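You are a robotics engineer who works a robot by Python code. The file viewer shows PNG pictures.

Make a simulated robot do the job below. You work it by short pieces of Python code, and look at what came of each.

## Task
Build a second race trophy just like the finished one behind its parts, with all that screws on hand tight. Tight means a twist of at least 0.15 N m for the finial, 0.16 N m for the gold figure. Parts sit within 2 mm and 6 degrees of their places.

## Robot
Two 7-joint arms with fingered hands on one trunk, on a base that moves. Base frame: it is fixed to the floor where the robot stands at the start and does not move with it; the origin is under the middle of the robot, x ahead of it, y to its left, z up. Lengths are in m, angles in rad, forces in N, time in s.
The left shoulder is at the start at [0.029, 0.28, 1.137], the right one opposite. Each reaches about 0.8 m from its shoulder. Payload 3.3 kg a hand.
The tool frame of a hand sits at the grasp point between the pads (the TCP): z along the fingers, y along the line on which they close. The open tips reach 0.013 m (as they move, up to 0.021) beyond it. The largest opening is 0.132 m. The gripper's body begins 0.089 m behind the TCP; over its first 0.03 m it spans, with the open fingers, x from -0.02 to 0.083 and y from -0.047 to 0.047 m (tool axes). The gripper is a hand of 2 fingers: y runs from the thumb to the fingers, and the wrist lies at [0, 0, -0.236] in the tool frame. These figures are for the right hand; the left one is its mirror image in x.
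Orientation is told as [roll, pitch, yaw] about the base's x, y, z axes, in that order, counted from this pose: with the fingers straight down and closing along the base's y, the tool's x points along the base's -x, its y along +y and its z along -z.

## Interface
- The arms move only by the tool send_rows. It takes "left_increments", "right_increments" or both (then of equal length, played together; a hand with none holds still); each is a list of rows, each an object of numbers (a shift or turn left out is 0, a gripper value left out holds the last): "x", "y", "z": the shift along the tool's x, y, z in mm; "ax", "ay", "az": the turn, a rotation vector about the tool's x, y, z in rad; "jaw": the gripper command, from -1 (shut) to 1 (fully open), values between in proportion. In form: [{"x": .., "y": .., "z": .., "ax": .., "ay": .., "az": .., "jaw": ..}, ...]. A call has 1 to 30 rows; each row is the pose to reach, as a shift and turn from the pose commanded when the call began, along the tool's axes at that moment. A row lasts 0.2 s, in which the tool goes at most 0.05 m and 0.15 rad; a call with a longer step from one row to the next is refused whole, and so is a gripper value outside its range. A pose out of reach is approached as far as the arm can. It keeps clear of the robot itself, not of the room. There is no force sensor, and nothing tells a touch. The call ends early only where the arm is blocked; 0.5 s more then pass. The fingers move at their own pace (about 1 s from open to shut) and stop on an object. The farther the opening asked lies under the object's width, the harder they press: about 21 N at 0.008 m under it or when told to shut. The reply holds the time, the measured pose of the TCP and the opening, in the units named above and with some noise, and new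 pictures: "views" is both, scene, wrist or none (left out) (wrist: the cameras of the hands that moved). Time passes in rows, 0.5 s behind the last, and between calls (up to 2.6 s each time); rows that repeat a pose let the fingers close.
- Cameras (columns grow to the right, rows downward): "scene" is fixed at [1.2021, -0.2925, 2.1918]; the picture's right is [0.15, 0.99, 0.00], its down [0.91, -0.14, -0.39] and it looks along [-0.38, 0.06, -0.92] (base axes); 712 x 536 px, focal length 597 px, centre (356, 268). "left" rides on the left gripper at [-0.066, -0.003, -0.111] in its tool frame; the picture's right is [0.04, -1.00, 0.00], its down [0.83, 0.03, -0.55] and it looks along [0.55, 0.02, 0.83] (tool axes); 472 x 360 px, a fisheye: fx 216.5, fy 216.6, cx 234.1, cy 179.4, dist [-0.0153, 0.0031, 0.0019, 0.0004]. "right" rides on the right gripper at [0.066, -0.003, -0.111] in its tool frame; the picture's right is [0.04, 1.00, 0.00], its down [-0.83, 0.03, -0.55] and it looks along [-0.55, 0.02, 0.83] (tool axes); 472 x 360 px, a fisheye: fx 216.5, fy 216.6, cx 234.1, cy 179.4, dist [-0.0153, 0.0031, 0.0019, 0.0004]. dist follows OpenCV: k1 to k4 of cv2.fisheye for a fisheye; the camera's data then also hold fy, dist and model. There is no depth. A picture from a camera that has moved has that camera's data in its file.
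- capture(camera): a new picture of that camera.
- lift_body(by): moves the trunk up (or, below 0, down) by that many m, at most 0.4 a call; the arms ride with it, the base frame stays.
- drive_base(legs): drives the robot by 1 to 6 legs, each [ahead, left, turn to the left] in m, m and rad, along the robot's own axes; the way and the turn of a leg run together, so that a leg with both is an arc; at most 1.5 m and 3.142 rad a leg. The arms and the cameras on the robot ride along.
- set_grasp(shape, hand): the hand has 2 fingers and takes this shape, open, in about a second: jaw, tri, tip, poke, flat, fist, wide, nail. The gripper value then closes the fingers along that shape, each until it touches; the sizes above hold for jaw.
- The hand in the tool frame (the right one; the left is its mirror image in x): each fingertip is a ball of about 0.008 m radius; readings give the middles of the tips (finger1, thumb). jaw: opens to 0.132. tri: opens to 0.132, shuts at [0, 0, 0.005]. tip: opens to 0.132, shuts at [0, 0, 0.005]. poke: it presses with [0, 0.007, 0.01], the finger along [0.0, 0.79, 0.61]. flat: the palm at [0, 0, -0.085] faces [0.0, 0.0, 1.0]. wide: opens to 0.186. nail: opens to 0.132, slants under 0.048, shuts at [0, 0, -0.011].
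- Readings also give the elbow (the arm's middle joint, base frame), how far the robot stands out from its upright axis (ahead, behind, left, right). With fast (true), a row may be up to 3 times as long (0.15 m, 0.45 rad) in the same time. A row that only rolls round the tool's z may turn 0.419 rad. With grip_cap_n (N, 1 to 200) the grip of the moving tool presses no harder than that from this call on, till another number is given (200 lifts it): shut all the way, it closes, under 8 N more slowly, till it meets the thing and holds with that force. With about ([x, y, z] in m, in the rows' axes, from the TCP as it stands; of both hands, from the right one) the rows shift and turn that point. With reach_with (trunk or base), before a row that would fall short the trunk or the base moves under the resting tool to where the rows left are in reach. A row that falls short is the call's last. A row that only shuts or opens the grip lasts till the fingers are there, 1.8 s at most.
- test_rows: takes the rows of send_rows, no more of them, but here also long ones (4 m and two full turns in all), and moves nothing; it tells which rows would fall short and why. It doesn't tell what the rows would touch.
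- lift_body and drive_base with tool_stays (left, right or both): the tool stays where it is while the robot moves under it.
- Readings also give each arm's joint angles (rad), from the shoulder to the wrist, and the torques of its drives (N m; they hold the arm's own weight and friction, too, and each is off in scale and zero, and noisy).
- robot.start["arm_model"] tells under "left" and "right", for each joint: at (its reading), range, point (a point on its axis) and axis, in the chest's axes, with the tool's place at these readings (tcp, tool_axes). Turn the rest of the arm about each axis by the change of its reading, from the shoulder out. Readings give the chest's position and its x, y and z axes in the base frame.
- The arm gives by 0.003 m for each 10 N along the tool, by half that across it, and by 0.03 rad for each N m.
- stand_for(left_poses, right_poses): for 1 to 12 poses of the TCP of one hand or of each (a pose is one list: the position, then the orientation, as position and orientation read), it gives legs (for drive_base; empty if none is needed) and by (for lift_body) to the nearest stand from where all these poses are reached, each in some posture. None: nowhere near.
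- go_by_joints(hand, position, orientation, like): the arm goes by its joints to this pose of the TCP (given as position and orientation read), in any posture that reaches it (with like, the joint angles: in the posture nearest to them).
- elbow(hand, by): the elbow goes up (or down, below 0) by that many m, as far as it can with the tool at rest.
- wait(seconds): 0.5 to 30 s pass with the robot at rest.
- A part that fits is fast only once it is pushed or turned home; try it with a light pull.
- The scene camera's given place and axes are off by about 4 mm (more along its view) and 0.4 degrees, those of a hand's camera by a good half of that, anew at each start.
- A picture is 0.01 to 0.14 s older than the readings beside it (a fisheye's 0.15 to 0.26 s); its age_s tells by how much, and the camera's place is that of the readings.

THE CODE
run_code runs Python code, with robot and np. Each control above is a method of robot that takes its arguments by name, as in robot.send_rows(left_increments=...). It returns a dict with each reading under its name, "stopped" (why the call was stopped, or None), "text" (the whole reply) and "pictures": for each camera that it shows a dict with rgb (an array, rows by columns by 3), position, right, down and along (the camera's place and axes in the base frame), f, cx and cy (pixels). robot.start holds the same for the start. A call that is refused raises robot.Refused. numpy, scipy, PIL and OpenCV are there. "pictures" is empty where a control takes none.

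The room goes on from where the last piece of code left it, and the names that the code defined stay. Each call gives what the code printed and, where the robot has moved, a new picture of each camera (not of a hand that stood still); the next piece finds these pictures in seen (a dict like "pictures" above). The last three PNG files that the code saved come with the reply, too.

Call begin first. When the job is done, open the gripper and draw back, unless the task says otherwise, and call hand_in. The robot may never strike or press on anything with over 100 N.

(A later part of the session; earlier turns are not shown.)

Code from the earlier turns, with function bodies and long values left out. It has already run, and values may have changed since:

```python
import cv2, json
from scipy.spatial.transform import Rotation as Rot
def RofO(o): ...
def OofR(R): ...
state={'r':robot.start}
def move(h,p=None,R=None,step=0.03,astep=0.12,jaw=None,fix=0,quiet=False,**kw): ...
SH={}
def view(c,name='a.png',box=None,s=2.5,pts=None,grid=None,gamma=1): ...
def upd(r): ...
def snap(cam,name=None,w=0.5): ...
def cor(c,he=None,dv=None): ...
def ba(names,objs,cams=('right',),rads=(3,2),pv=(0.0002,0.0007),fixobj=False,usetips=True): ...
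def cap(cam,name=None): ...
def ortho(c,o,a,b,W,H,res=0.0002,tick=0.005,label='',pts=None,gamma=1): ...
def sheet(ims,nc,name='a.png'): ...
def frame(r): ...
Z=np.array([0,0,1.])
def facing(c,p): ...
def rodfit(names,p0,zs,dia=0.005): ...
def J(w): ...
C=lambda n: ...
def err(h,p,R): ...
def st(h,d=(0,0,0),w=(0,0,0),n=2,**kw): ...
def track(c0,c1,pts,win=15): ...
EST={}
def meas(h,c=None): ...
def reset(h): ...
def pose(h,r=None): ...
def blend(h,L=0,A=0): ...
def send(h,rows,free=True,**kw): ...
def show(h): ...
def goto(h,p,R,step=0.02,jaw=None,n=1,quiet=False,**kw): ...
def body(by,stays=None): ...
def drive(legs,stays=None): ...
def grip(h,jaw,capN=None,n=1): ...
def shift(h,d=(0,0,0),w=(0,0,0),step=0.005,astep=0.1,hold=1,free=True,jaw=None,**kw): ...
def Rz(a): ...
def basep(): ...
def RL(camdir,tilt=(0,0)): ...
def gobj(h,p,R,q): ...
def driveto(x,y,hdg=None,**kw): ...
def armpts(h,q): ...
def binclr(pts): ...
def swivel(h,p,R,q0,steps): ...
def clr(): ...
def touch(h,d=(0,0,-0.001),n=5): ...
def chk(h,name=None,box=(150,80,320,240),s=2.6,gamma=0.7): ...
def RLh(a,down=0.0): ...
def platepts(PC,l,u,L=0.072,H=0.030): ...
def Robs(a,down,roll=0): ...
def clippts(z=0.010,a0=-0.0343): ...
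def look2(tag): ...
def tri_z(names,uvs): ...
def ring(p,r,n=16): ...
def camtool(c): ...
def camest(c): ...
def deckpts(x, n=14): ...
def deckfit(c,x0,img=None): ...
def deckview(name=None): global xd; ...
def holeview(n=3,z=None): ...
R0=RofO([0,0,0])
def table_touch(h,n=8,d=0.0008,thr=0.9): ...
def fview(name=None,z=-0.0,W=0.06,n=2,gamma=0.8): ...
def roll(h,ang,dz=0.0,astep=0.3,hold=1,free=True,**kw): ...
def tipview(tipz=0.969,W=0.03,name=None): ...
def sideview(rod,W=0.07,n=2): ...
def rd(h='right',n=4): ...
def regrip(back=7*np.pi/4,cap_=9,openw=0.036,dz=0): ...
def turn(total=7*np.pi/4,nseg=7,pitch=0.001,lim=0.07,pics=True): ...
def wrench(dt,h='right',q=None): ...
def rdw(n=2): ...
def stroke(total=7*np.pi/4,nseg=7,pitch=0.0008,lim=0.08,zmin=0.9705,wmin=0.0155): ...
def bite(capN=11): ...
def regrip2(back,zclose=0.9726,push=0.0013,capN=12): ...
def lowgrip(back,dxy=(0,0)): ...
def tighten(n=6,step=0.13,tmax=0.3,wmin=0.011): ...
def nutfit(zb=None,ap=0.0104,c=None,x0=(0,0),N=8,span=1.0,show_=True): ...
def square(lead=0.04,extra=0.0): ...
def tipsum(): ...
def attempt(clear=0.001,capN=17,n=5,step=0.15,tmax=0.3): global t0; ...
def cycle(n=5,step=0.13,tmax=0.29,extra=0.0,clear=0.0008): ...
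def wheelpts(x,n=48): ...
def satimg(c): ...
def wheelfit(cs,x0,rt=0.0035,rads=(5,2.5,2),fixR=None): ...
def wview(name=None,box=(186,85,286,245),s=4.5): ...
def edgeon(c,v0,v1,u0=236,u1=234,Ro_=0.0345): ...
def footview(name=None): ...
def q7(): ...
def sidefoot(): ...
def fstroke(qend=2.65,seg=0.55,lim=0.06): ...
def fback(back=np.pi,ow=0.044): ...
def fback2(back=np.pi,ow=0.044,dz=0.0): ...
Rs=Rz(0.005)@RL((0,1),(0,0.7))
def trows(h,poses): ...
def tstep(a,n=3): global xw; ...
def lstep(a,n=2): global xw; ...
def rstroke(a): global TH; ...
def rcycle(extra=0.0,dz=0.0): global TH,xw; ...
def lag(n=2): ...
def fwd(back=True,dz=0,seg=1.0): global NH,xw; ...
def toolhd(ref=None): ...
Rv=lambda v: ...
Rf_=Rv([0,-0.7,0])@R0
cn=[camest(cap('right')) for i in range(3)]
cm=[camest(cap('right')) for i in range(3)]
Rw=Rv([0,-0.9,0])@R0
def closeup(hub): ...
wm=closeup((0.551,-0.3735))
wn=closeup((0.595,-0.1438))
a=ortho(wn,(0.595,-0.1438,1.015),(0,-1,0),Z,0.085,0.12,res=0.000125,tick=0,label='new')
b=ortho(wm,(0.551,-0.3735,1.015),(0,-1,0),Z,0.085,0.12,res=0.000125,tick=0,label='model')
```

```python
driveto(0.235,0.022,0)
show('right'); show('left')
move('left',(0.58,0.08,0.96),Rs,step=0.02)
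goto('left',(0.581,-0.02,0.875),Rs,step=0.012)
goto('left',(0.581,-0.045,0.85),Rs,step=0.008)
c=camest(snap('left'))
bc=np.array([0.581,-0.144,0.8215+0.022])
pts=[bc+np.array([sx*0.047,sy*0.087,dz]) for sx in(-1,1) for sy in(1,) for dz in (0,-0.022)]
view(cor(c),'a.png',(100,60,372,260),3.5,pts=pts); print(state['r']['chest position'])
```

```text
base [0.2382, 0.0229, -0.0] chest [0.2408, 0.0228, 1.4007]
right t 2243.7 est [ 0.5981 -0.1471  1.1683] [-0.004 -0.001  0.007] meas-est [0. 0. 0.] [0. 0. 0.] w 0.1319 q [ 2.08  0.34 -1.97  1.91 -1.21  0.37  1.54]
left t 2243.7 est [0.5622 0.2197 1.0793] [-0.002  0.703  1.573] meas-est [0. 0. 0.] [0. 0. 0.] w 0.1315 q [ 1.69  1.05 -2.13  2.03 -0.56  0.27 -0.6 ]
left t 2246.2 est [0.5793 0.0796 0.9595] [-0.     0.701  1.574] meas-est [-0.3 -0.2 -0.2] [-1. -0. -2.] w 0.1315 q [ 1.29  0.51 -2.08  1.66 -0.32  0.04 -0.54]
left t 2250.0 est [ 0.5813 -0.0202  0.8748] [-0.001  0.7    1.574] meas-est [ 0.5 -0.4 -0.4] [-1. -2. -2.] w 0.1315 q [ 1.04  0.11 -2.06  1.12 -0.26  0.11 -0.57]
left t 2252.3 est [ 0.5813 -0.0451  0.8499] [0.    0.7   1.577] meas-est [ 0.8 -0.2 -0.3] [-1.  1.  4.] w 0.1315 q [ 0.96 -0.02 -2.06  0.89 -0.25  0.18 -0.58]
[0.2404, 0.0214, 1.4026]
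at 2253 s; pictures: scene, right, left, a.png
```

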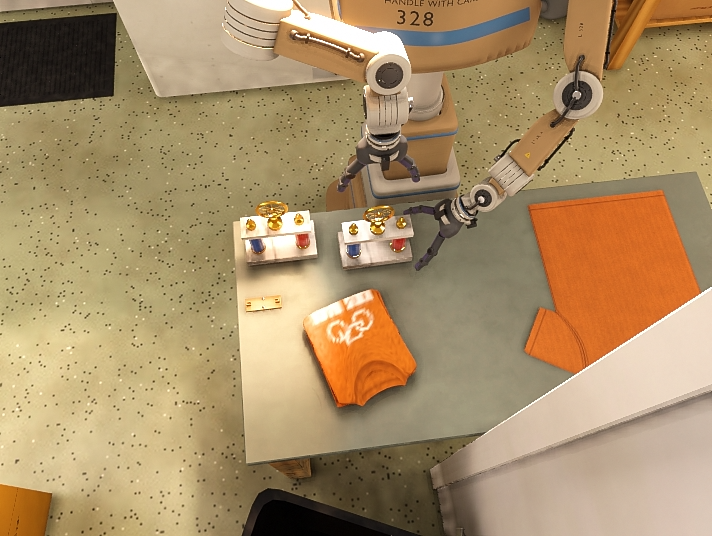

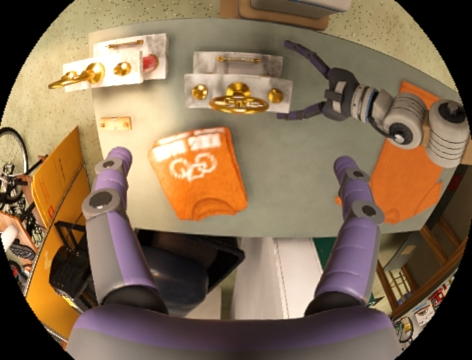

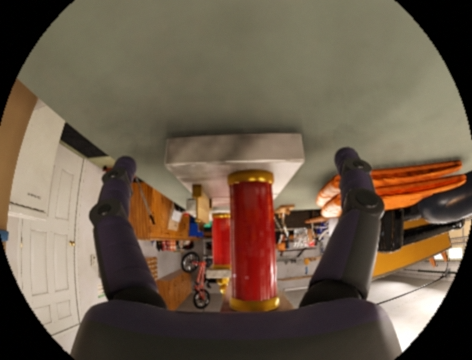

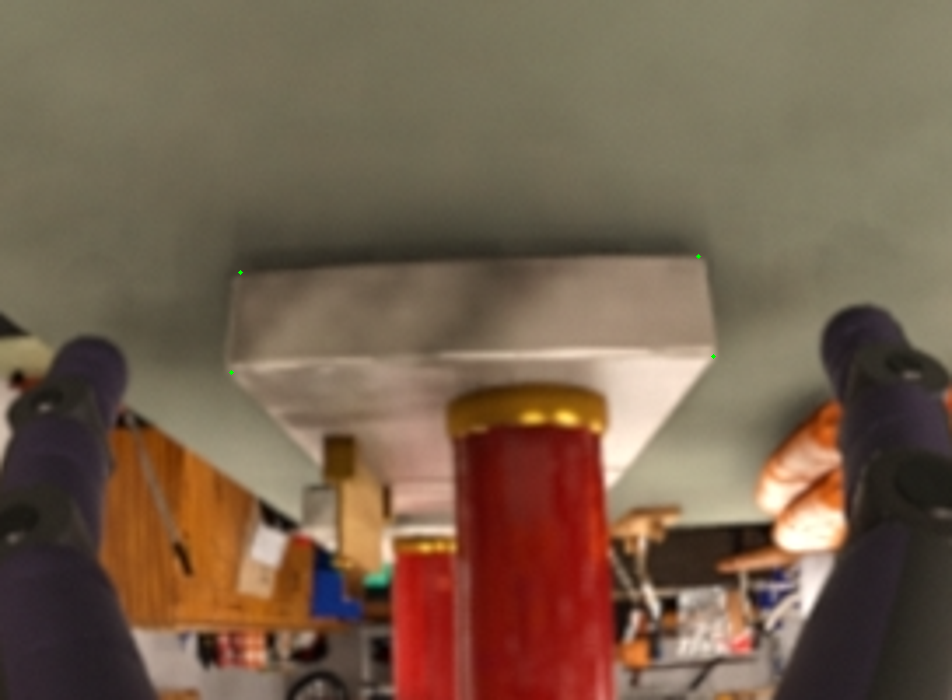

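```python
goto('left',(0.581,-0.073,0.838),Rs,step=0.005)
grip('left',J(0.105),n=2); grip('left',-1,7,n=2); grip('left',-1,14,n=2)
Rk=RofO([0,0,-0.615])
goto('right',(0.595,-0.1436,1.09),Rk,step=0.015,jaw=J(0.09))
goto('right',(0.595,-0.1436,1.0328),Rk,step=0.008)
t0=np.mean([upd(robot.wait(seconds=0.5))['right_joint torques'] for i in range(4)],0); print(t0[6]); t0[6]=-0.083
c=camest(cap('right')); xw=wheelfit([c],[0.595,-0.1436,1.029,1.576,0.0307],fixR=0.0307); print(toolhd(xw[3]-0.5))
view(cor(c),'a.png',(156,85,316,245),4,pts=list(wheelpts(xw)[0]))
```

```text
left t 2256.0 est [ 0.5809 -0.073   0.8383] [0.001 0.7   1.576] meas-est [-0.4 -0.1  1.1] [-1.  2. -3.] w 0.1315 q [ 0.9  -0.17 -2.08  0.65 -0.26  0.27 -0.59]
width 0.1027 [[-0.0006, 0.0591, 0.0066], [-0.0001, -0.0608, 0.0047]]
width 0.0914 [[-0.0006, 0.053, 0.0059], [-0.0003, -0.0547, 0.0046]]
width 0.0896 [[0.0001, 0.0519, 0.0049], [-0.0003, -0.0547, 0.0046]]
right t 2262.5 est [ 0.5948 -0.1437  1.0898] [-0.001 -0.001 -0.615] meas-est [-0.3 -0.1 -0.3] [-2. -1.  0.] w 0.0884 q [ 1.83  0.32 -1.98  1.87 -1.19  0.14  2.15]
right t 2265.1 est [ 0.595  -0.1435  1.0328] [-0.001 -0.001 -0.615] meas-est [-0.   0.2 -0. ] [-3. -0. -0.] w 0.0884 q [ 1.71  0.28 -2.05  1.8  -1.12  0.03  2.1 ]
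-0.08249999999999999
wheel [ 0.5942 -0.1426  1.0282  1.5875  0.0307] [34] 0.21
0.9556949673310153
at 2267 s; pictures: scene, right, left, a.png
```

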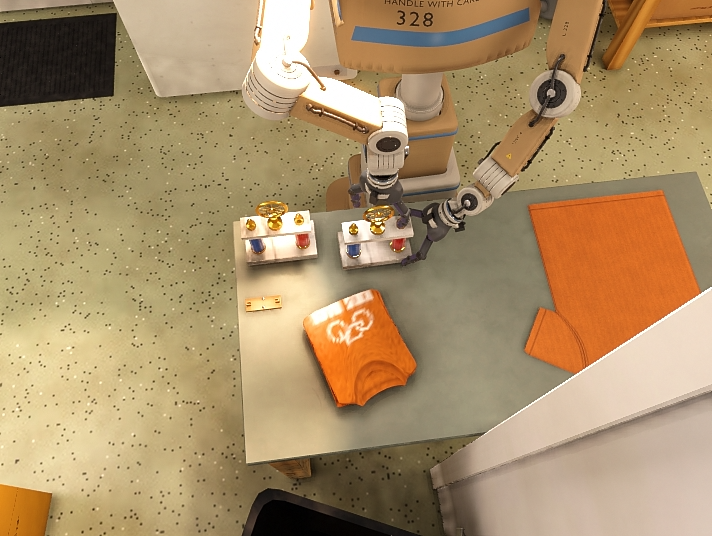

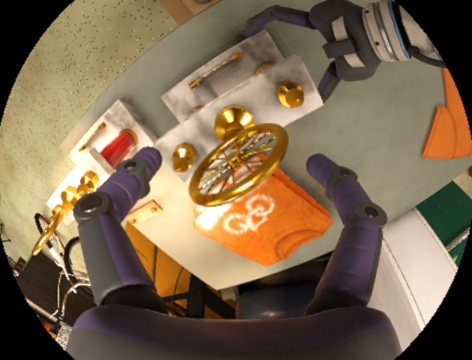

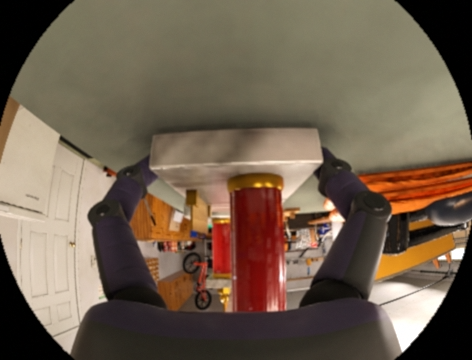

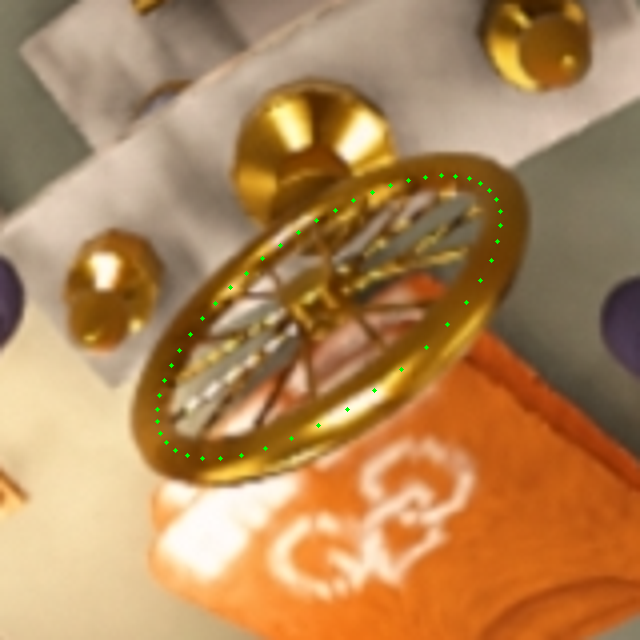

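```python
send('right',[{'jaw':J(0.044)}]*3,free=False)
def toolhd(ref=None):
    yv=EST['right'][1][:,1]; h=np.arctan2(yv[1],yv[0]); ref=xw[3] if ref is None else ref
    return (h-ref+np.pi/2)%np.pi-np.pi/2+ref
LOG=[]
for a in (0.25,0.07,0.07,0.1,0.15,0.2): c=lstep(a)
h0=toolhd(); rest=(1.30+np.pi-0.38)-h0; print('rest',rest)
ok=rstroke(rest); TH=7*np.pi-1.30
ims=[]
for k in range(2):
    if not ok: break
    ok,c=rcycle(dz=-0.0015 if k==1 else 0); ims.append(view(cor(c),None,(156,85,316,245),2.2,pts=list(wheelpts(xw)[0])))
sheet(ims,3)
```

```text
z 1.0328 d [-0.5 -0.2  0.5] F [-0.   0.1 -0.2] twist -0.007 q7 1.86 w 0.0442 [[-0.2, 30.0, 4.8], [0.6, -29.9, 4.6]]
wheel [ 0.5946 -0.1425  1.0277  1.5901  0.0307] [26] 0.18
   hand 1.206 wheel 1.590 twist -0.007
z 1.0328 d [0.  0.2 0.5] F [ 1.5 -0.3  1.4] twist -0.277 q7 1.80 w 0.0442 [[-0.2, 30.2, 5.0], [0.2, -30.3, 4.6]]
wheel [ 0.5942 -0.1431  1.028   1.6025  0.0307] [25] 0.18
   hand 1.276 wheel 1.603 twist -0.277
z 1.0328 d [-0.5 -0.1  0.4] F [-1.3 -0.4 -1.7] twist -0.232 q7 1.73 w 0.0433 [[-0.2, 30.2, 5.0], [0.2, -30.3, 4.6]]
wheel [ 0.5946 -0.1427  1.0278  1.6725  0.0307] [24] 0.2
   hand 1.346 wheel 1.673 twist -0.232
z 1.0328 d [0.5 0.4 0.3] F [ 0.7 -0.7 -1.5] twist -0.172 q7 1.63 w 0.043 [[-0.2, 30.2, 5.0], [0.2, -30.3, 4.6]]
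wheel [ 0.5943 -0.1427  1.0279  1.7831  0.0307] [26] 0.2
   hand 1.446 wheel 1.783 twist -0.172
z 1.0328 d [ 0.3 -0.3  0.8] F [-0.4 -0.  -1.3] twist -0.047 q7 1.48 w 0.0425 [[-0.2, 30.2, 5.0], [0.2, -30.3, 4.6]]
wheel [ 0.5943 -0.1431  1.0284  1.9652  0.0307] [25] 0.19
   hand 1.596 wheel 1.965 twist -0.047
z 1.0328 d [ 0.4 -1.1  0.3] F [-0.1 -1.  -0.7] twist -0.017 q7 1.29 w 0.0421 [[-0.2, 30.2, 5.0], [-0.4, -30.3, 4.7]]
wheel [ 0.5943 -0.1429  1.0288  2.1782  0.0307] [21] 0.21
   hand 1.796 wheel 2.178 twist -0.017
rest 2.2658975106397707
z 1.0328 d [ 0.2 -1.3  0.4] F [ 0.5 -1.2 -1.3] twist 0.003 q7 0.18 w 0.0427 [[-0.2, 30.2, 5.0], [-0.4, -30.3, 4.7]]
z 1.0328 d [-0.1 -0.  -0.7] F [ 1.4 -0.6 -1.2] twist -0.017 q7 -0.94 w 0.0452 [[0.0, 30.5, 5.2], [-0.4, -30.2, 4.0]]
z 1.0328 d [-0.5  0.5  1. ] F [-0.6  0.2 -0.4] twist 0.003 q7 1.26 w 0.0444 [[-0.8, 30.2, 5.3], [-0.6, -31.2, 4.8]]
z 1.0328 d [ 0.5 -0.5  1.3] F [ 0.8 -1.  -1.2] twist -0.017 q7 0.19 w 0.0438 [[-0.8, 30.2, 5.3], [0.5, -30.2, 4.9]]
z 1.0328 d [ 0.4 -0.   0.5] F [ 1.3 -0.1 -1.2] twist 0.023 q7 -0.95 w 0.0451 [[-0.8, 30.2, 5.3], [-0.3, -30.8, 5.2]]
wheel [ 0.5953 -0.1437  1.0289  1.2933  0.0307] [30] 0.2
TH 17.55 expected heading 1.30
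z 1.0343 d [-0.6 -0.5  0.5] F [-0.4  0.3 -1.2] twist -0.017 q7 1.27 w 0.0454 [[-0.3, 28.8, 5.1], [0.0, -31.1, 3.7]]
z 1.0343 d [ 0.1 -0.6  0.8] F [ 0.8 -0.3 -1.4] twist 0.003 q7 0.18 w 0.0423 [[0.2, 29.6, 5.6], [0.2, -31.7, 5.2]]
z 1.0343 d [-0.2 -1.2  0.5] F [ 1.  -0.6 -1.9] twist 0.003 q7 -0.93 w 0.0434 [[-0.1, 29.7, 5.3], [0.3, -30.2, 4.9]]
wheel [ 0.5956 -0.1436  1.0294  1.2917  0.0307] [29] 0.3
TH 14.41 expected heading 1.30
at 2314 s; pictures: scene, right, a.png
```

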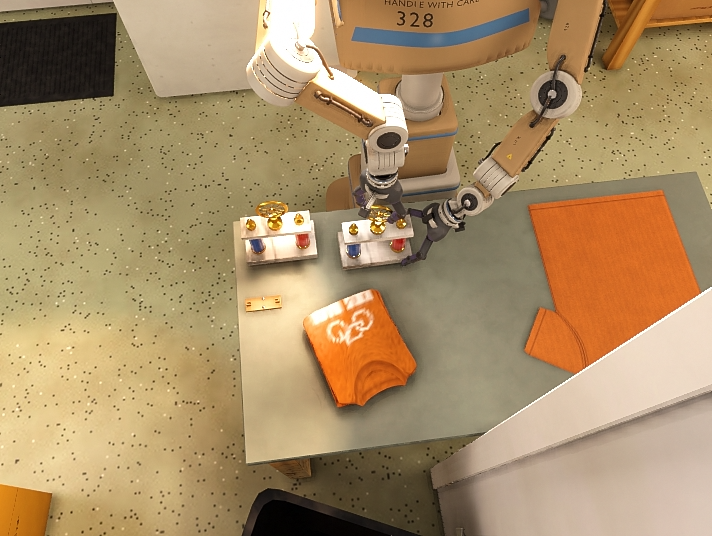

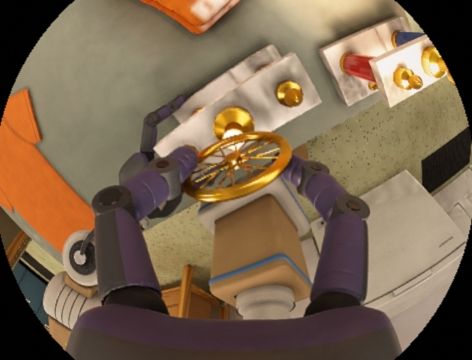

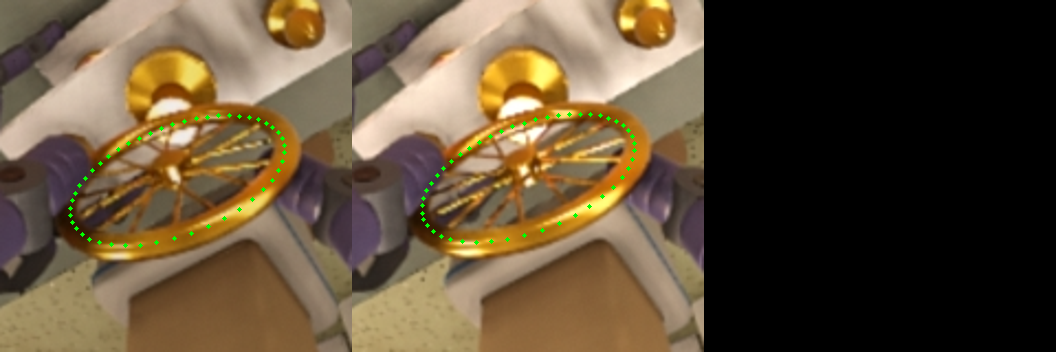

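```python
ims=[]
for k in range(4):
    ok,c=rcycle(dz=-0.001 if k==2 else 0); ims.append(view(cor(c),None,(156,85,316,245),2.2,pts=list(wheelpts(xw)[0])))
    if not ok: break
if ok:
    ok,c=rcycle(extra=2.05-np.pi); ims.append(view(cor(c),None,(156,85,316,245),2.2,pts=list(wheelpts(xw)[0])))
sheet(ims,3); show('right')
```

```text
z 1.0343 d [0.1 0.  0.1] F [-0.4 -0.4  0.3] twist 0.013 q7 1.26 w 0.0416 [[0.2, 26.7, 5.2], [0.7, -27.8, 4.6]]
z 1.0343 d [ 0.5 -0.2  0.4] F [ 0.9 -1.4 -1. ] twist 0.003 q7 0.18 w 0.0437 [[-0.8, 28.6, 5.6], [-0.3, -29.8, 6.1]]
z 1.0343 d [-0.7 -0.7 -0.1] F [-0.  -0.4 -1.7] twist -0.007 q7 -0.94 w 0.0452 [[0.7, 29.5, 5.7], [0.9, -31.2, 4.5]]
wheel [ 0.5963 -0.1434  1.0305  1.292   0.0307] [29] 0.2
TH 11.27 expected heading 1.30
z 1.0343 d [0.7 0.2 0.1] F [-0.3 -0.6  0.1] twist 0.013 q7 1.25 w 0.0445 [[0.3, 29.7, 5.4], [0.2, -31.0, 4.9]]
z 1.0343 d [-0.1 -1.   0.5] F [ 0.7 -0.9 -0.6] twist -0.017 q7 0.18 w 0.0446 [[0.0, 30.4, 5.0], [0.2, -31.0, 4.9]]
z 1.0343 d [ 0.8 -1.5  1. ] F [ 0.1 -0.3 -1.6] twist -0.007 q7 -0.93 w 0.0428 [[-0.3, 30.4, 7.1], [0.2, -31.0, 4.9]]
wheel [ 0.5962 -0.1434  1.0308  1.2968  0.0307] [28] 0.21
TH 8.12 expected heading 1.30
z 1.0353 d [ 0.5 -0.8  1. ] F [ 0.  -0.2  0.3] twist 0.003 q7 1.25 w 0.0418 [[-0.2, 29.9, 5.7], [-0.4, -29.6, 4.4]]
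z 1.0353 d [0.1 0.3 1. ] F [ 1.  -0.4 -1.2] twist -0.027 q7 0.18 w 0.0439 [[0.0, 29.8, 5.4], [0.0, -31.1, 4.6]]
z 1.0353 d [-0.3 -1.1  0. ] F [ 1.  -0.4 -1.3] twist -0.007 q7 -0.94 w 0.0441 [[-0.1, 28.9, 5.4], [0.3, -30.0, 5.1]]
wheel [ 0.5959 -0.1436  1.0316  1.3499  0.0307] [29] 0.36
TH 4.98 expected heading 1.30
z 1.0353 d [ 1.  -0.   0.8] F [-0.9  0.  -0.6] twist 0.013 q7 1.26 w 0.0443 [[-0.8, 30.0, 5.3], [0.4, -29.9, 4.8]]
z 1.0353 d [0.9 0.2 1.2] F [ 1.3 -1.  -1.7] twist 0.003 q7 0.18 w 0.0442 [[-0.8, 30.0, 5.3], [-0.9, -30.9, 5.1]]
z 1.0353 d [ 1.1 -0.6  0.6] F [ 1.3 -1.1 -0.9] twist 0.003 q7 -0.94 w 0.0451 [[-0.8, 30.0, 5.3], [-0.9, -30.9, 5.1]]
wheel [ 0.5953 -0.1436  1.0319  1.2955  0.0307] [30] 0.21
TH 1.84 expected heading 1.30
z 1.0353 d [ 1.  -0.3  0.1] F [-0.4  0.   0. ] twist -0.007 q7 1.24 w 0.0432 [[0.0, 30.1, 4.6], [-0.3, -29.2, 6.0]]
z 1.0353 d [-0.9 -0.9  0.2] F [ 0.8 -0.  -1. ] twist -0.007 q7 0.15 w 0.0444 [[0.0, 30.1, 4.6], [-0.3, -29.8, 4.1]]
wheel [ 0.5954 -0.144   1.0326  0.195   0.0307] [28] 0.34
TH -0.21 expected heading 0.21
right t 2385.4 est [ 0.595  -0.1435  1.0353] [-0.     0.001  1.399] meas-est [-0.9 -0.9  0.2] [-2.  7. -3.] w 0.0444 q [ 1.82  0.22 -2.21  1.82 -0.96  0.1   0.15]
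at 2385 s; pictures: scene, right, a.png
```

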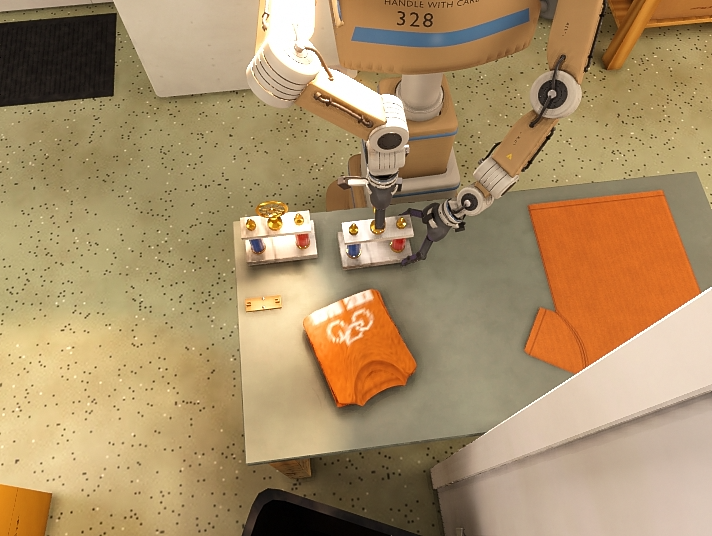

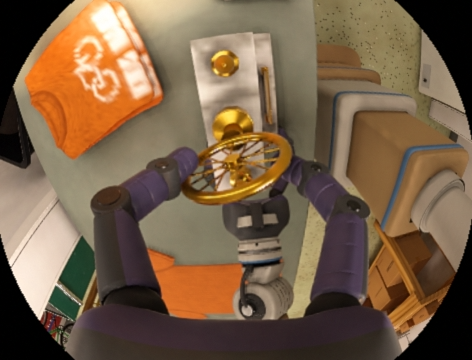

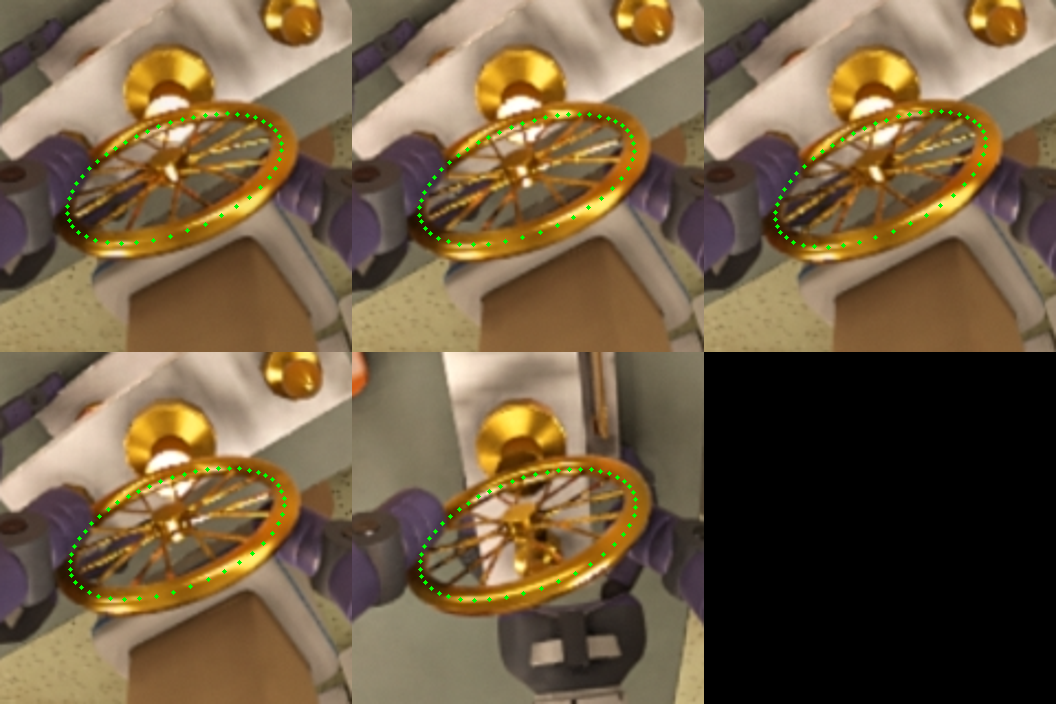

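```python
roll('right',0.25,astep=0.15,free=False)
send('right',[{'jaw':J(0.09)}]*3,free=False)
roll('right',OofR(EST['right'][1])[2]-0.2,dz=0.0012,astep=0.25,free=False)
send('right',[{'jaw':J(0.03)}]*3,free=False)
rdw(3); show('right')
a=wview('p0'); b=view(SH['m0'],None,(186,85,286,245),4.5,grid=10,gamma=0.9)
sheet([a,b],2)
```

```text
z 1.0341 d [-0.3  0.1  1.1] F [0.2 0.  0.1] twist -0.004 q7 1.29 w 0.03 [[0.3, 23.2, 4.6], [0.3, -24.3, 5.1]]
right t 2392.7 est [ 0.595  -0.1435  1.0341] [-0.001  0.     0.2  ] meas-est [-0.3  0.1  1.1] [7. 4. 2.] w 0.03 q [ 1.74  0.28 -2.08  1.8  -1.08  0.05  1.29]
at 2393 s; pictures: scene, right, a.png
```

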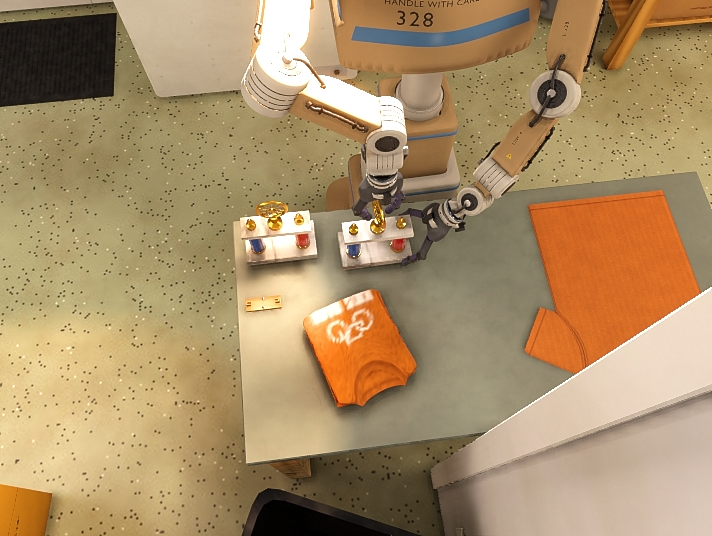

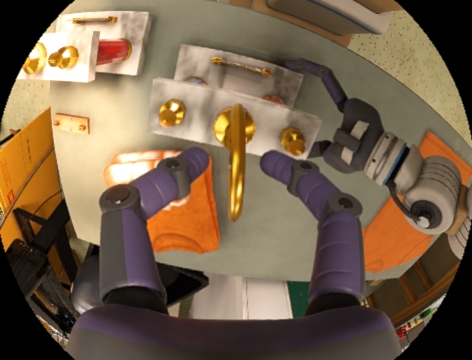

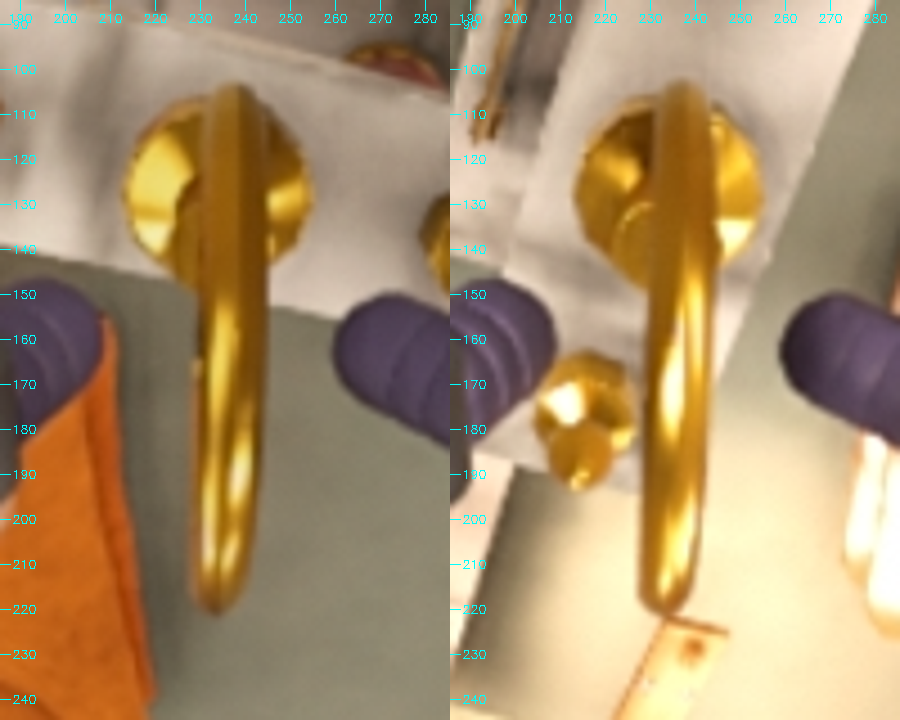

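```python
send('right',[{'jaw':J(0.016)}]*2,free=False)
grip('right',-1,capN=7,n=3); grip('right',-1,capN=12,n=2)
ims=[wview(box=(211,85,261,245),s=3.0)]
def wv():
    im=wview(box=(211,85,261,245),s=3.0); cv2.putText(im,'%.2f'%OofR(EST['right'][1])[2],(50,470),0,.6,(255,255,255),2); ims.append(im)
for i in range(5):
    roll('right',-0.7,dz=-0.0001,astep=0.15,free=False); w,tw=rdw(1); wv()
    if np.linalg.norm(w[:3])>8: break
t0=np.mean([upd(robot.wait(seconds=0.5))['right_joint torques'] for i in range(2)],0); t0[6]=-0.083
for i in range(3):
    shift('right',(0,0,0.0012),free=False); w,tw=rdw(1)
    if abs(w[2])>5: break
wv(); sheet(ims,7)
```

```text
width 0.0032 [[0.0002, 0.0097, 0.0051], [0.0, -0.009, 0.0036]]
width 0.0027 [[0.0, 0.0096, 0.006], [0.0, -0.009, 0.0036]]
z 1.0342 d [-0.4 -0.2  0.2] F [-1.   1.1  0.9] twist -0.037 q7 0.62 w 0.0029 [[0.0, 9.6, 6.0], [0.0, -9.0, 3.6]]
z 1.0343 d [-0.3 -0.1 -0. ] F [ 0.7 -0.6 -1.2] twist 0.023 q7 -0.05 w 0.0029 [[0.0, 9.6, 6.0], [0.0, -9.0, 3.6]]
z 1.0344 d [ 0.4 -0.3  0.2] F [ 0.7 -0.7 -2.2] twist 0.033 q7 -0.75 w 0.0029 [[0.0, 9.6, 6.0], [0.0, -9.0, 3.6]]
z 1.0345 d [ 0.8 -0.6  1.5] F [ 0.9 -0.3 -1.3] twist 0.013 q7 -1.44 w 0.0029 [[0.0, 9.6, 6.0], [0.0, -9.0, 3.6]]
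z 1.0346 d [ 0.7 -0.2  0.5] F [ 0.4  0.  -1.4] twist 0.043 q7 -2.16 w 0.0029 [[0.0, 9.6, 6.0], [0.0, -9.0, 3.6]]
z 1.0358 d [-0.1 -0.4  1. ] F [-0.2  0.  -0.1] twist -0.017 q7 -2.16 w 0.0029 [[0.0, 9.6, 6.0], [0.0, -9.0, 3.6]]
z 1.0370 d [ 0.3 -0.9  0.3] F [ 0.3 -0.1 -0.1] twist 0.003 q7 -2.16 w 0.0029 [[0.0, 9.6, 6.0], [0.0, -9.0, 3.6]]
z 1.0382 d [ 0.3 -1.2  0.8] F [ 0.   0.2 -0.8] twist 0.003 q7 -2.16 w 0.0025 [[0.0, 9.6, 6.0], [0.0, -9.0, 3.6]]
at 2414 s; pictures: scene, right, a.png
```

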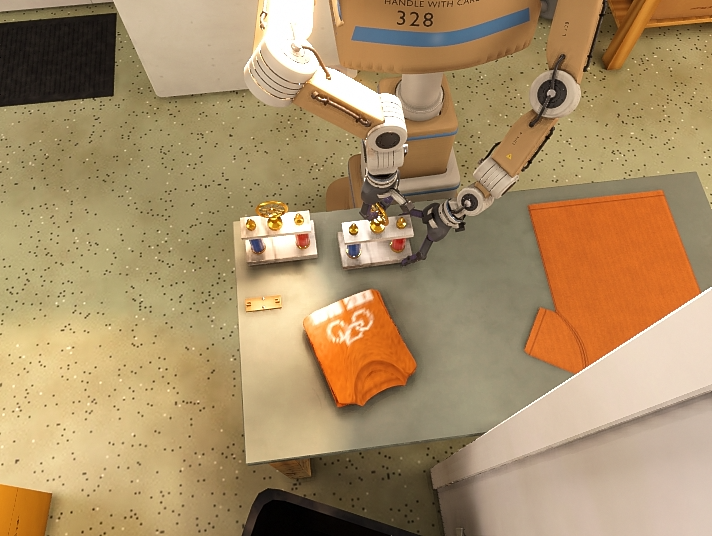

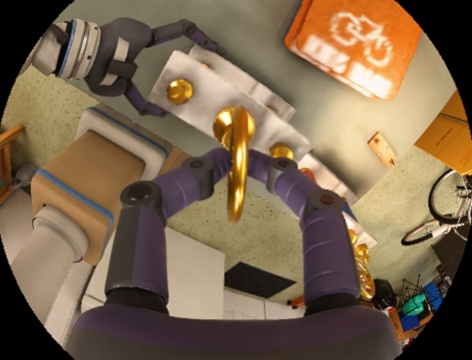

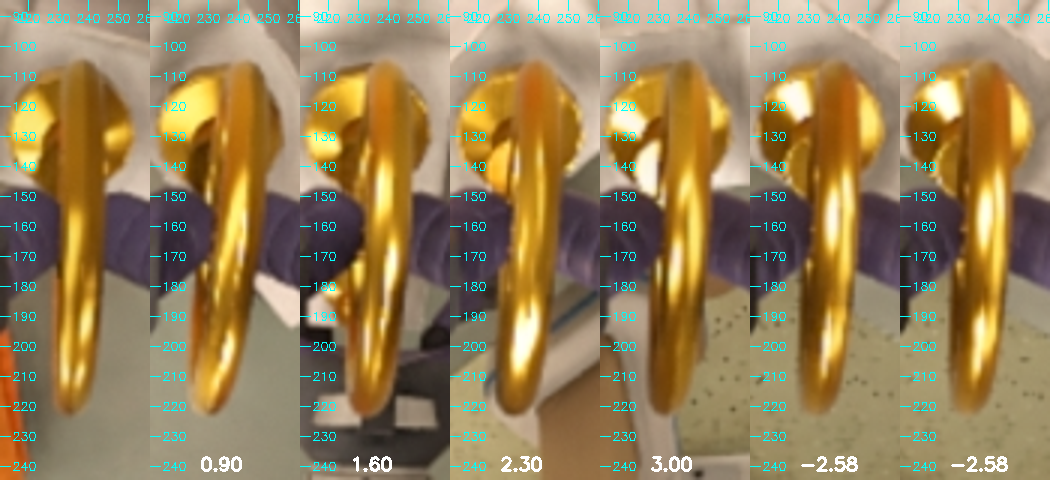

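```python
shift('right',(0,0,-0.003),step=0.001,free=False); rdw(1)
for i in range(6):
    shift('right',(0,0,-0.001),free=False); w,tw=rdw(1)
    if w[2]<-2.0: break
ims=[]; wv()
for i in range(4):
    roll('right',0.3,dz=0.00003,astep=0.15,free=False); w,tw=rdw(1); wv()
    if np.linalg.norm(w[:3])>8 or tw>0.1: break
w0,_=rdw(2)
shift('right',(0,0,0.003),step=0.001,free=False); w,tw=rdw(2)
shift('right',(0,0,-0.0018),step=0.001,free=False); rdw(1); wv()
sheet(ims,6); show('right')
```

```text
z 1.0352 d [0.6 0.3 0.7] F [-0.1 -0.1 -0. ] twist 0.013 q7 -2.16 w 0.0025 [[0.0, 9.6, 6.0], [0.0, -9.0, 3.6]]
z 1.0342 d [-1.1 -0.7  0.6] F [-0.7 -0.3 -1. ] twist 0.033 q7 -2.16 w 0.0025 [[0.0, 9.6, 6.0], [0.0, -9.0, 3.6]]
z 1.0332 d [-0.8 -1.1  1.5] F [-0.1 -0.5 -1.5] twist 0.023 q7 -2.16 w 0.0025 [[0.0, 9.6, 6.0], [0.0, -9.0, 3.6]]
z 1.0322 d [1.3 1.4 2. ] F [ 0.1 -0.8 -2.9] twist 0.013 q7 -2.16 w 0.0022 [[0.0, 9.6, 6.0], [0.0, -9.0, 3.6]]
z 1.0322 d [1.4 0.2 1.2] F [-0.6 -1.1 -3.4] twist 0.023 q7 -1.88 w 0.0022 [[0.0, 9.6, 6.0], [0.0, -9.0, 3.6]]
z 1.0321 d [1.3 0.7 1.6] F [-1.9 -2.3 -3.2] twist 0.033 q7 -1.59 w 0.0022 [[0.0, 9.6, 6.0], [0.0, -9.0, 3.6]]
z 1.0321 d [1.2 0.1 2.2] F [-2.3 -0.8 -2.3] twist 0.023 q7 -1.30 w 0.0022 [[0.0, 9.6, 6.0], [0.0, -9.0, 3.6]]
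z 1.0321 d [ 0.6 -0.4  1.4] F [-1.7 -0.8 -2.6] twist 0.033 q7 -1.02 w 0.0022 [[0.0, 9.6, 6.0], [0.0, -9.0, 3.6]]
z 1.0321 d [ 0.6 -0.4  1.4] F [-1.6 -0.9 -2.6] twist 0.033 q7 -1.02 w 0.0022 [[0.0, 9.6, 6.0], [0.0, -9.0, 3.6]]
z 1.0351 d [ 1.1 -0.3 -1.1] F [-3.1 -1.6  4.5] twist 0.023 q7 -1.02 w 0.0025 [[0.0, 9.6, 6.0], [-0.1, -8.8, 5.4]]
z 1.0333 d [ 1.2 -0.3  0.2] F [-2.8 -1.5  1.1] twist 0.013 q7 -1.02 w 0.0023 [[0.0, 9.6, 6.0], [0.4, -9.2, 4.2]]
right t 2431.0 est [ 0.595  -0.1435  1.0333] [0.001 0.001 2.5  ] meas-est [ 1.2 -0.3  0.2] [ 0. -3.  3.] w 0.0023 q [ 1.7   0.29 -2.03  1.8  -1.13  0.02 -1.02]
at 2431 s; pictures: scene, right, a.png
```

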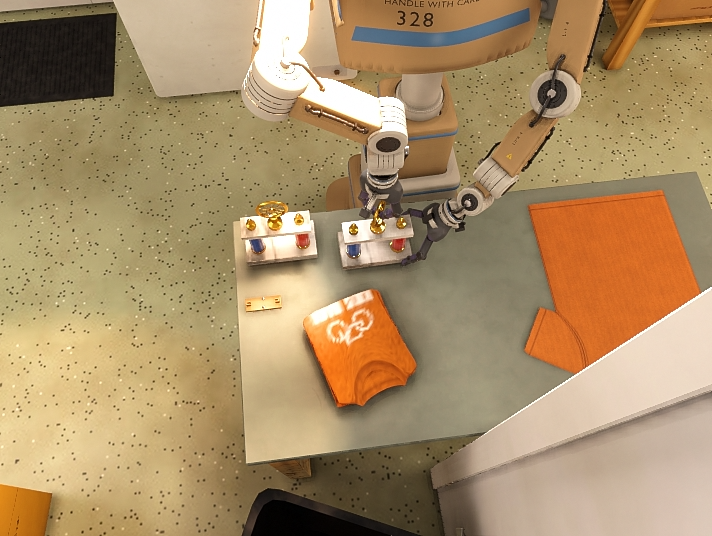

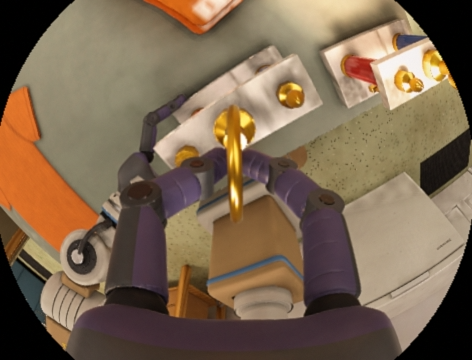

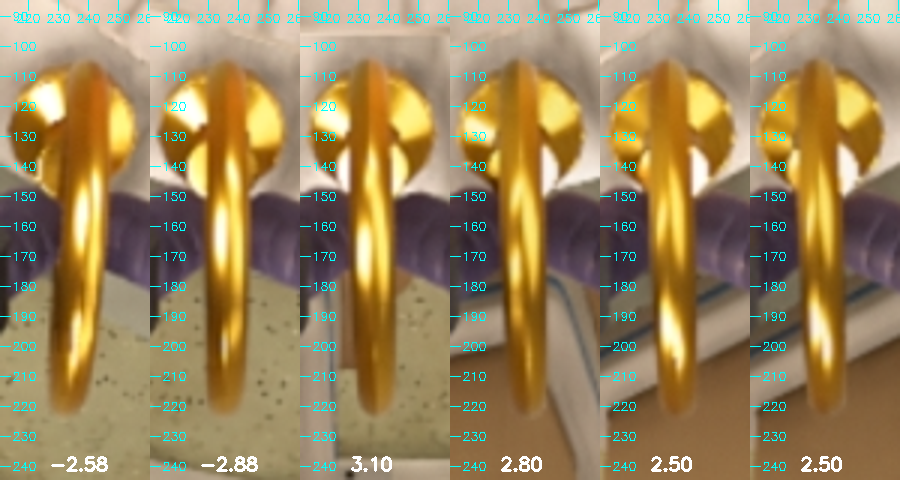

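```python
send('right',[{'jaw':J(0.03)}]*2,free=False); send('right',[{'jaw':J(0.09)}]*3,free=False)
roll('right',np.pi/2+0.62,dz=-0.0005,astep=0.3,free=False)
c=camest(snap('right')); xw=wheelfit([c],[0.595,-0.1437,1.032,2.56,0.0307],fixR=0.0307)
roll('right',OofR(EST['right'][1])[2]-(xw[3]-np.pi),astep=0.25,free=False)
send('right',[{'jaw':J(0.03)}]*3,free=False)
rdw(3); show('right')
a=wview('p1'); b=view(SH['m0'],None,(186,85,286,245),4.5,grid=10,gamma=0.9)
sheet([a,b],2)
```

```text
wheel [ 0.5948 -0.1419  1.0283  2.5712  0.0307] [20] 0.14
z 1.0338 d [-0.2 -0.3  1.1] F [-1.2  0.4  1.5] twist -0.000 q7 2.02 w 0.0303 [[0.0, 21.9, 4.6], [0.3, -23.0, 5.3]]
right t 2441.3 est [ 0.595  -0.1435  1.0338] [-0.001 -0.001 -0.57 ] meas-est [-0.2 -0.3  1.1] [ 7.  2. -2.] w 0.0303 q [ 1.64  0.32 -1.93  1.78 -1.22 -0.01  2.02]
at 2442 s; pictures: scene, right, a.png
```

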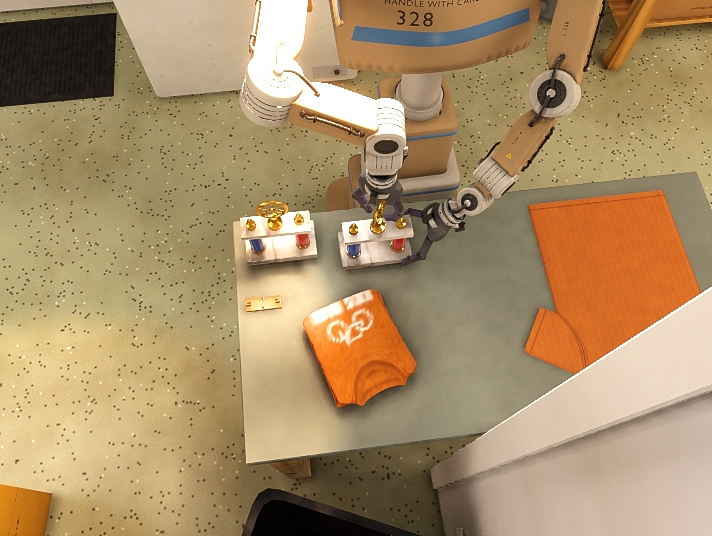

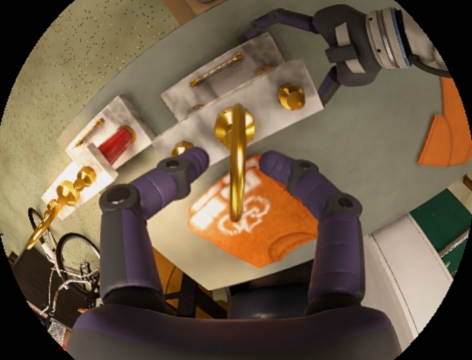

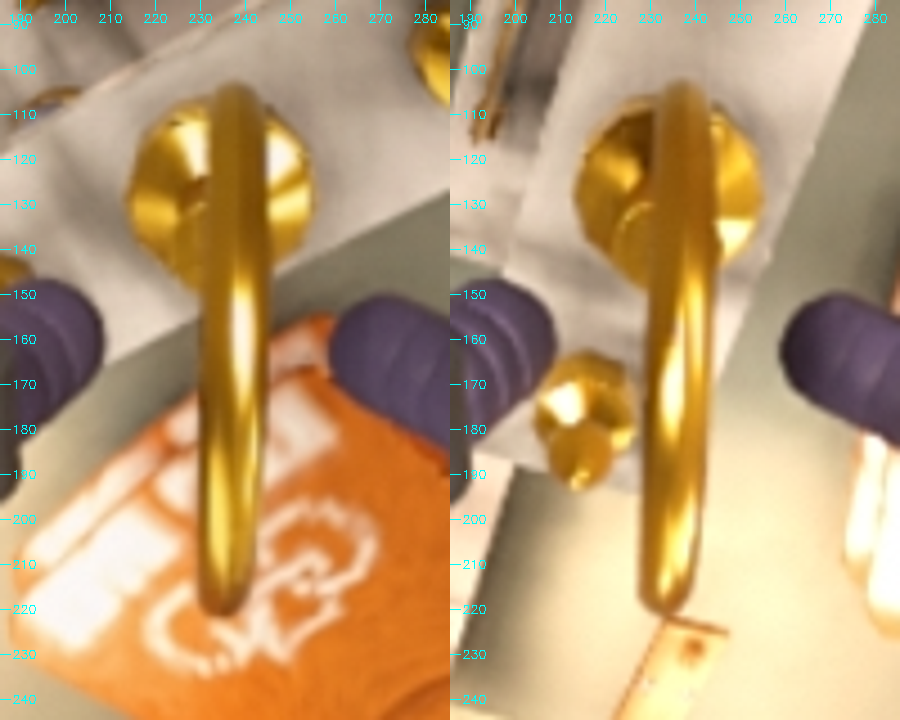

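```python
send('right',[{'jaw':J(0.016)}]*2,free=False)
grip('right',-1,capN=7,n=3); grip('right',-1,capN=12,n=2)
ims=[]; wv()
tot=1.535-OofR(EST['right'][1])[2]
for i in range(3):
    roll('right',-tot/3,dz=-0.00012,astep=0.15,free=False); w,tw=rdw(1); wv()
    if np.linalg.norm(w[:3])>8: break
t0=np.mean([upd(robot.wait(seconds=0.5))['right_joint torques'] for i in range(2)],0); t0[6]=-0.083
for i in range(3):
    shift('right',(0,0,0.0015),free=False); w,tw=rdw(1)
    if abs(w[2])>5: break
sheet(ims,4,'b.png')
a=wview('p2'); b=view(SH['m3'],None,(186,85,286,245),4.5,grid=10,gamma=0.9); sheet([a,b],2); show('right')
```

```text
width 0.0036 [[0.0004, 0.0094, 0.0049], [-0.0003, -0.0091, 0.0048]]
width 0.0034 [[0.0004, 0.0094, 0.0049], [0.0005, -0.0076, 0.0048]]
z 1.0339 d [-0.1 -0.1  0.6] F [-3.   1.9  2.5] twist 0.023 q7 1.34 w 0.0034 [[0.4, 9.4, 4.9], [-0.9, -7.3, 4.3]]
z 1.0340 d [-0.4 -0.6 -0.1] F [-1.5 -0.6  0.7] twist 0.033 q7 0.67 w 0.0034 [[0.4, 9.4, 4.9], [-0.9, -7.3, 4.3]]
z 1.0341 d [-0.5 -0.7  0.4] F [-0.3 -0.5 -0.3] twist 0.033 q7 0.01 w 0.0034 [[0.4, 9.4, 4.9], [-0.9, -7.3, 4.3]]
z 1.0356 d [ 0.7 -1.1  1.2] F [ 0.1 -0.   0.1] twist -0.017 q7 0.01 w 0.0034 [[0.4, 9.4, 4.9], [-0.9, -7.3, 4.3]]
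z 1.0371 d [ 0.3 -0.8  1.1] F [-0.1 -0.   0.2] twist 0.003 q7 0.01 w 0.0034 [[0.4, 9.4, 4.9], [-0.9, -7.3, 4.3]]
z 1.0386 d [-0.2 -0.3  0.5] F [ 0.1  0.3 -0.1] twist 0.003 q7 0.01 w 0.0034 [[0.4, 9.4, 4.9], [-0.9, -7.3, 4.3]]
right t 2457.3 est [ 0.595  -0.1435  1.0386] [-0.     0.001  1.535] meas-est [-0.3 -0.2  0.5] [ 1. -1. -2.] w 0.0034 q [ 1.82  0.24 -2.19  1.83 -0.97  0.09  0.01]
at 2457 s; pictures: scene, right, b.png, a.png
```

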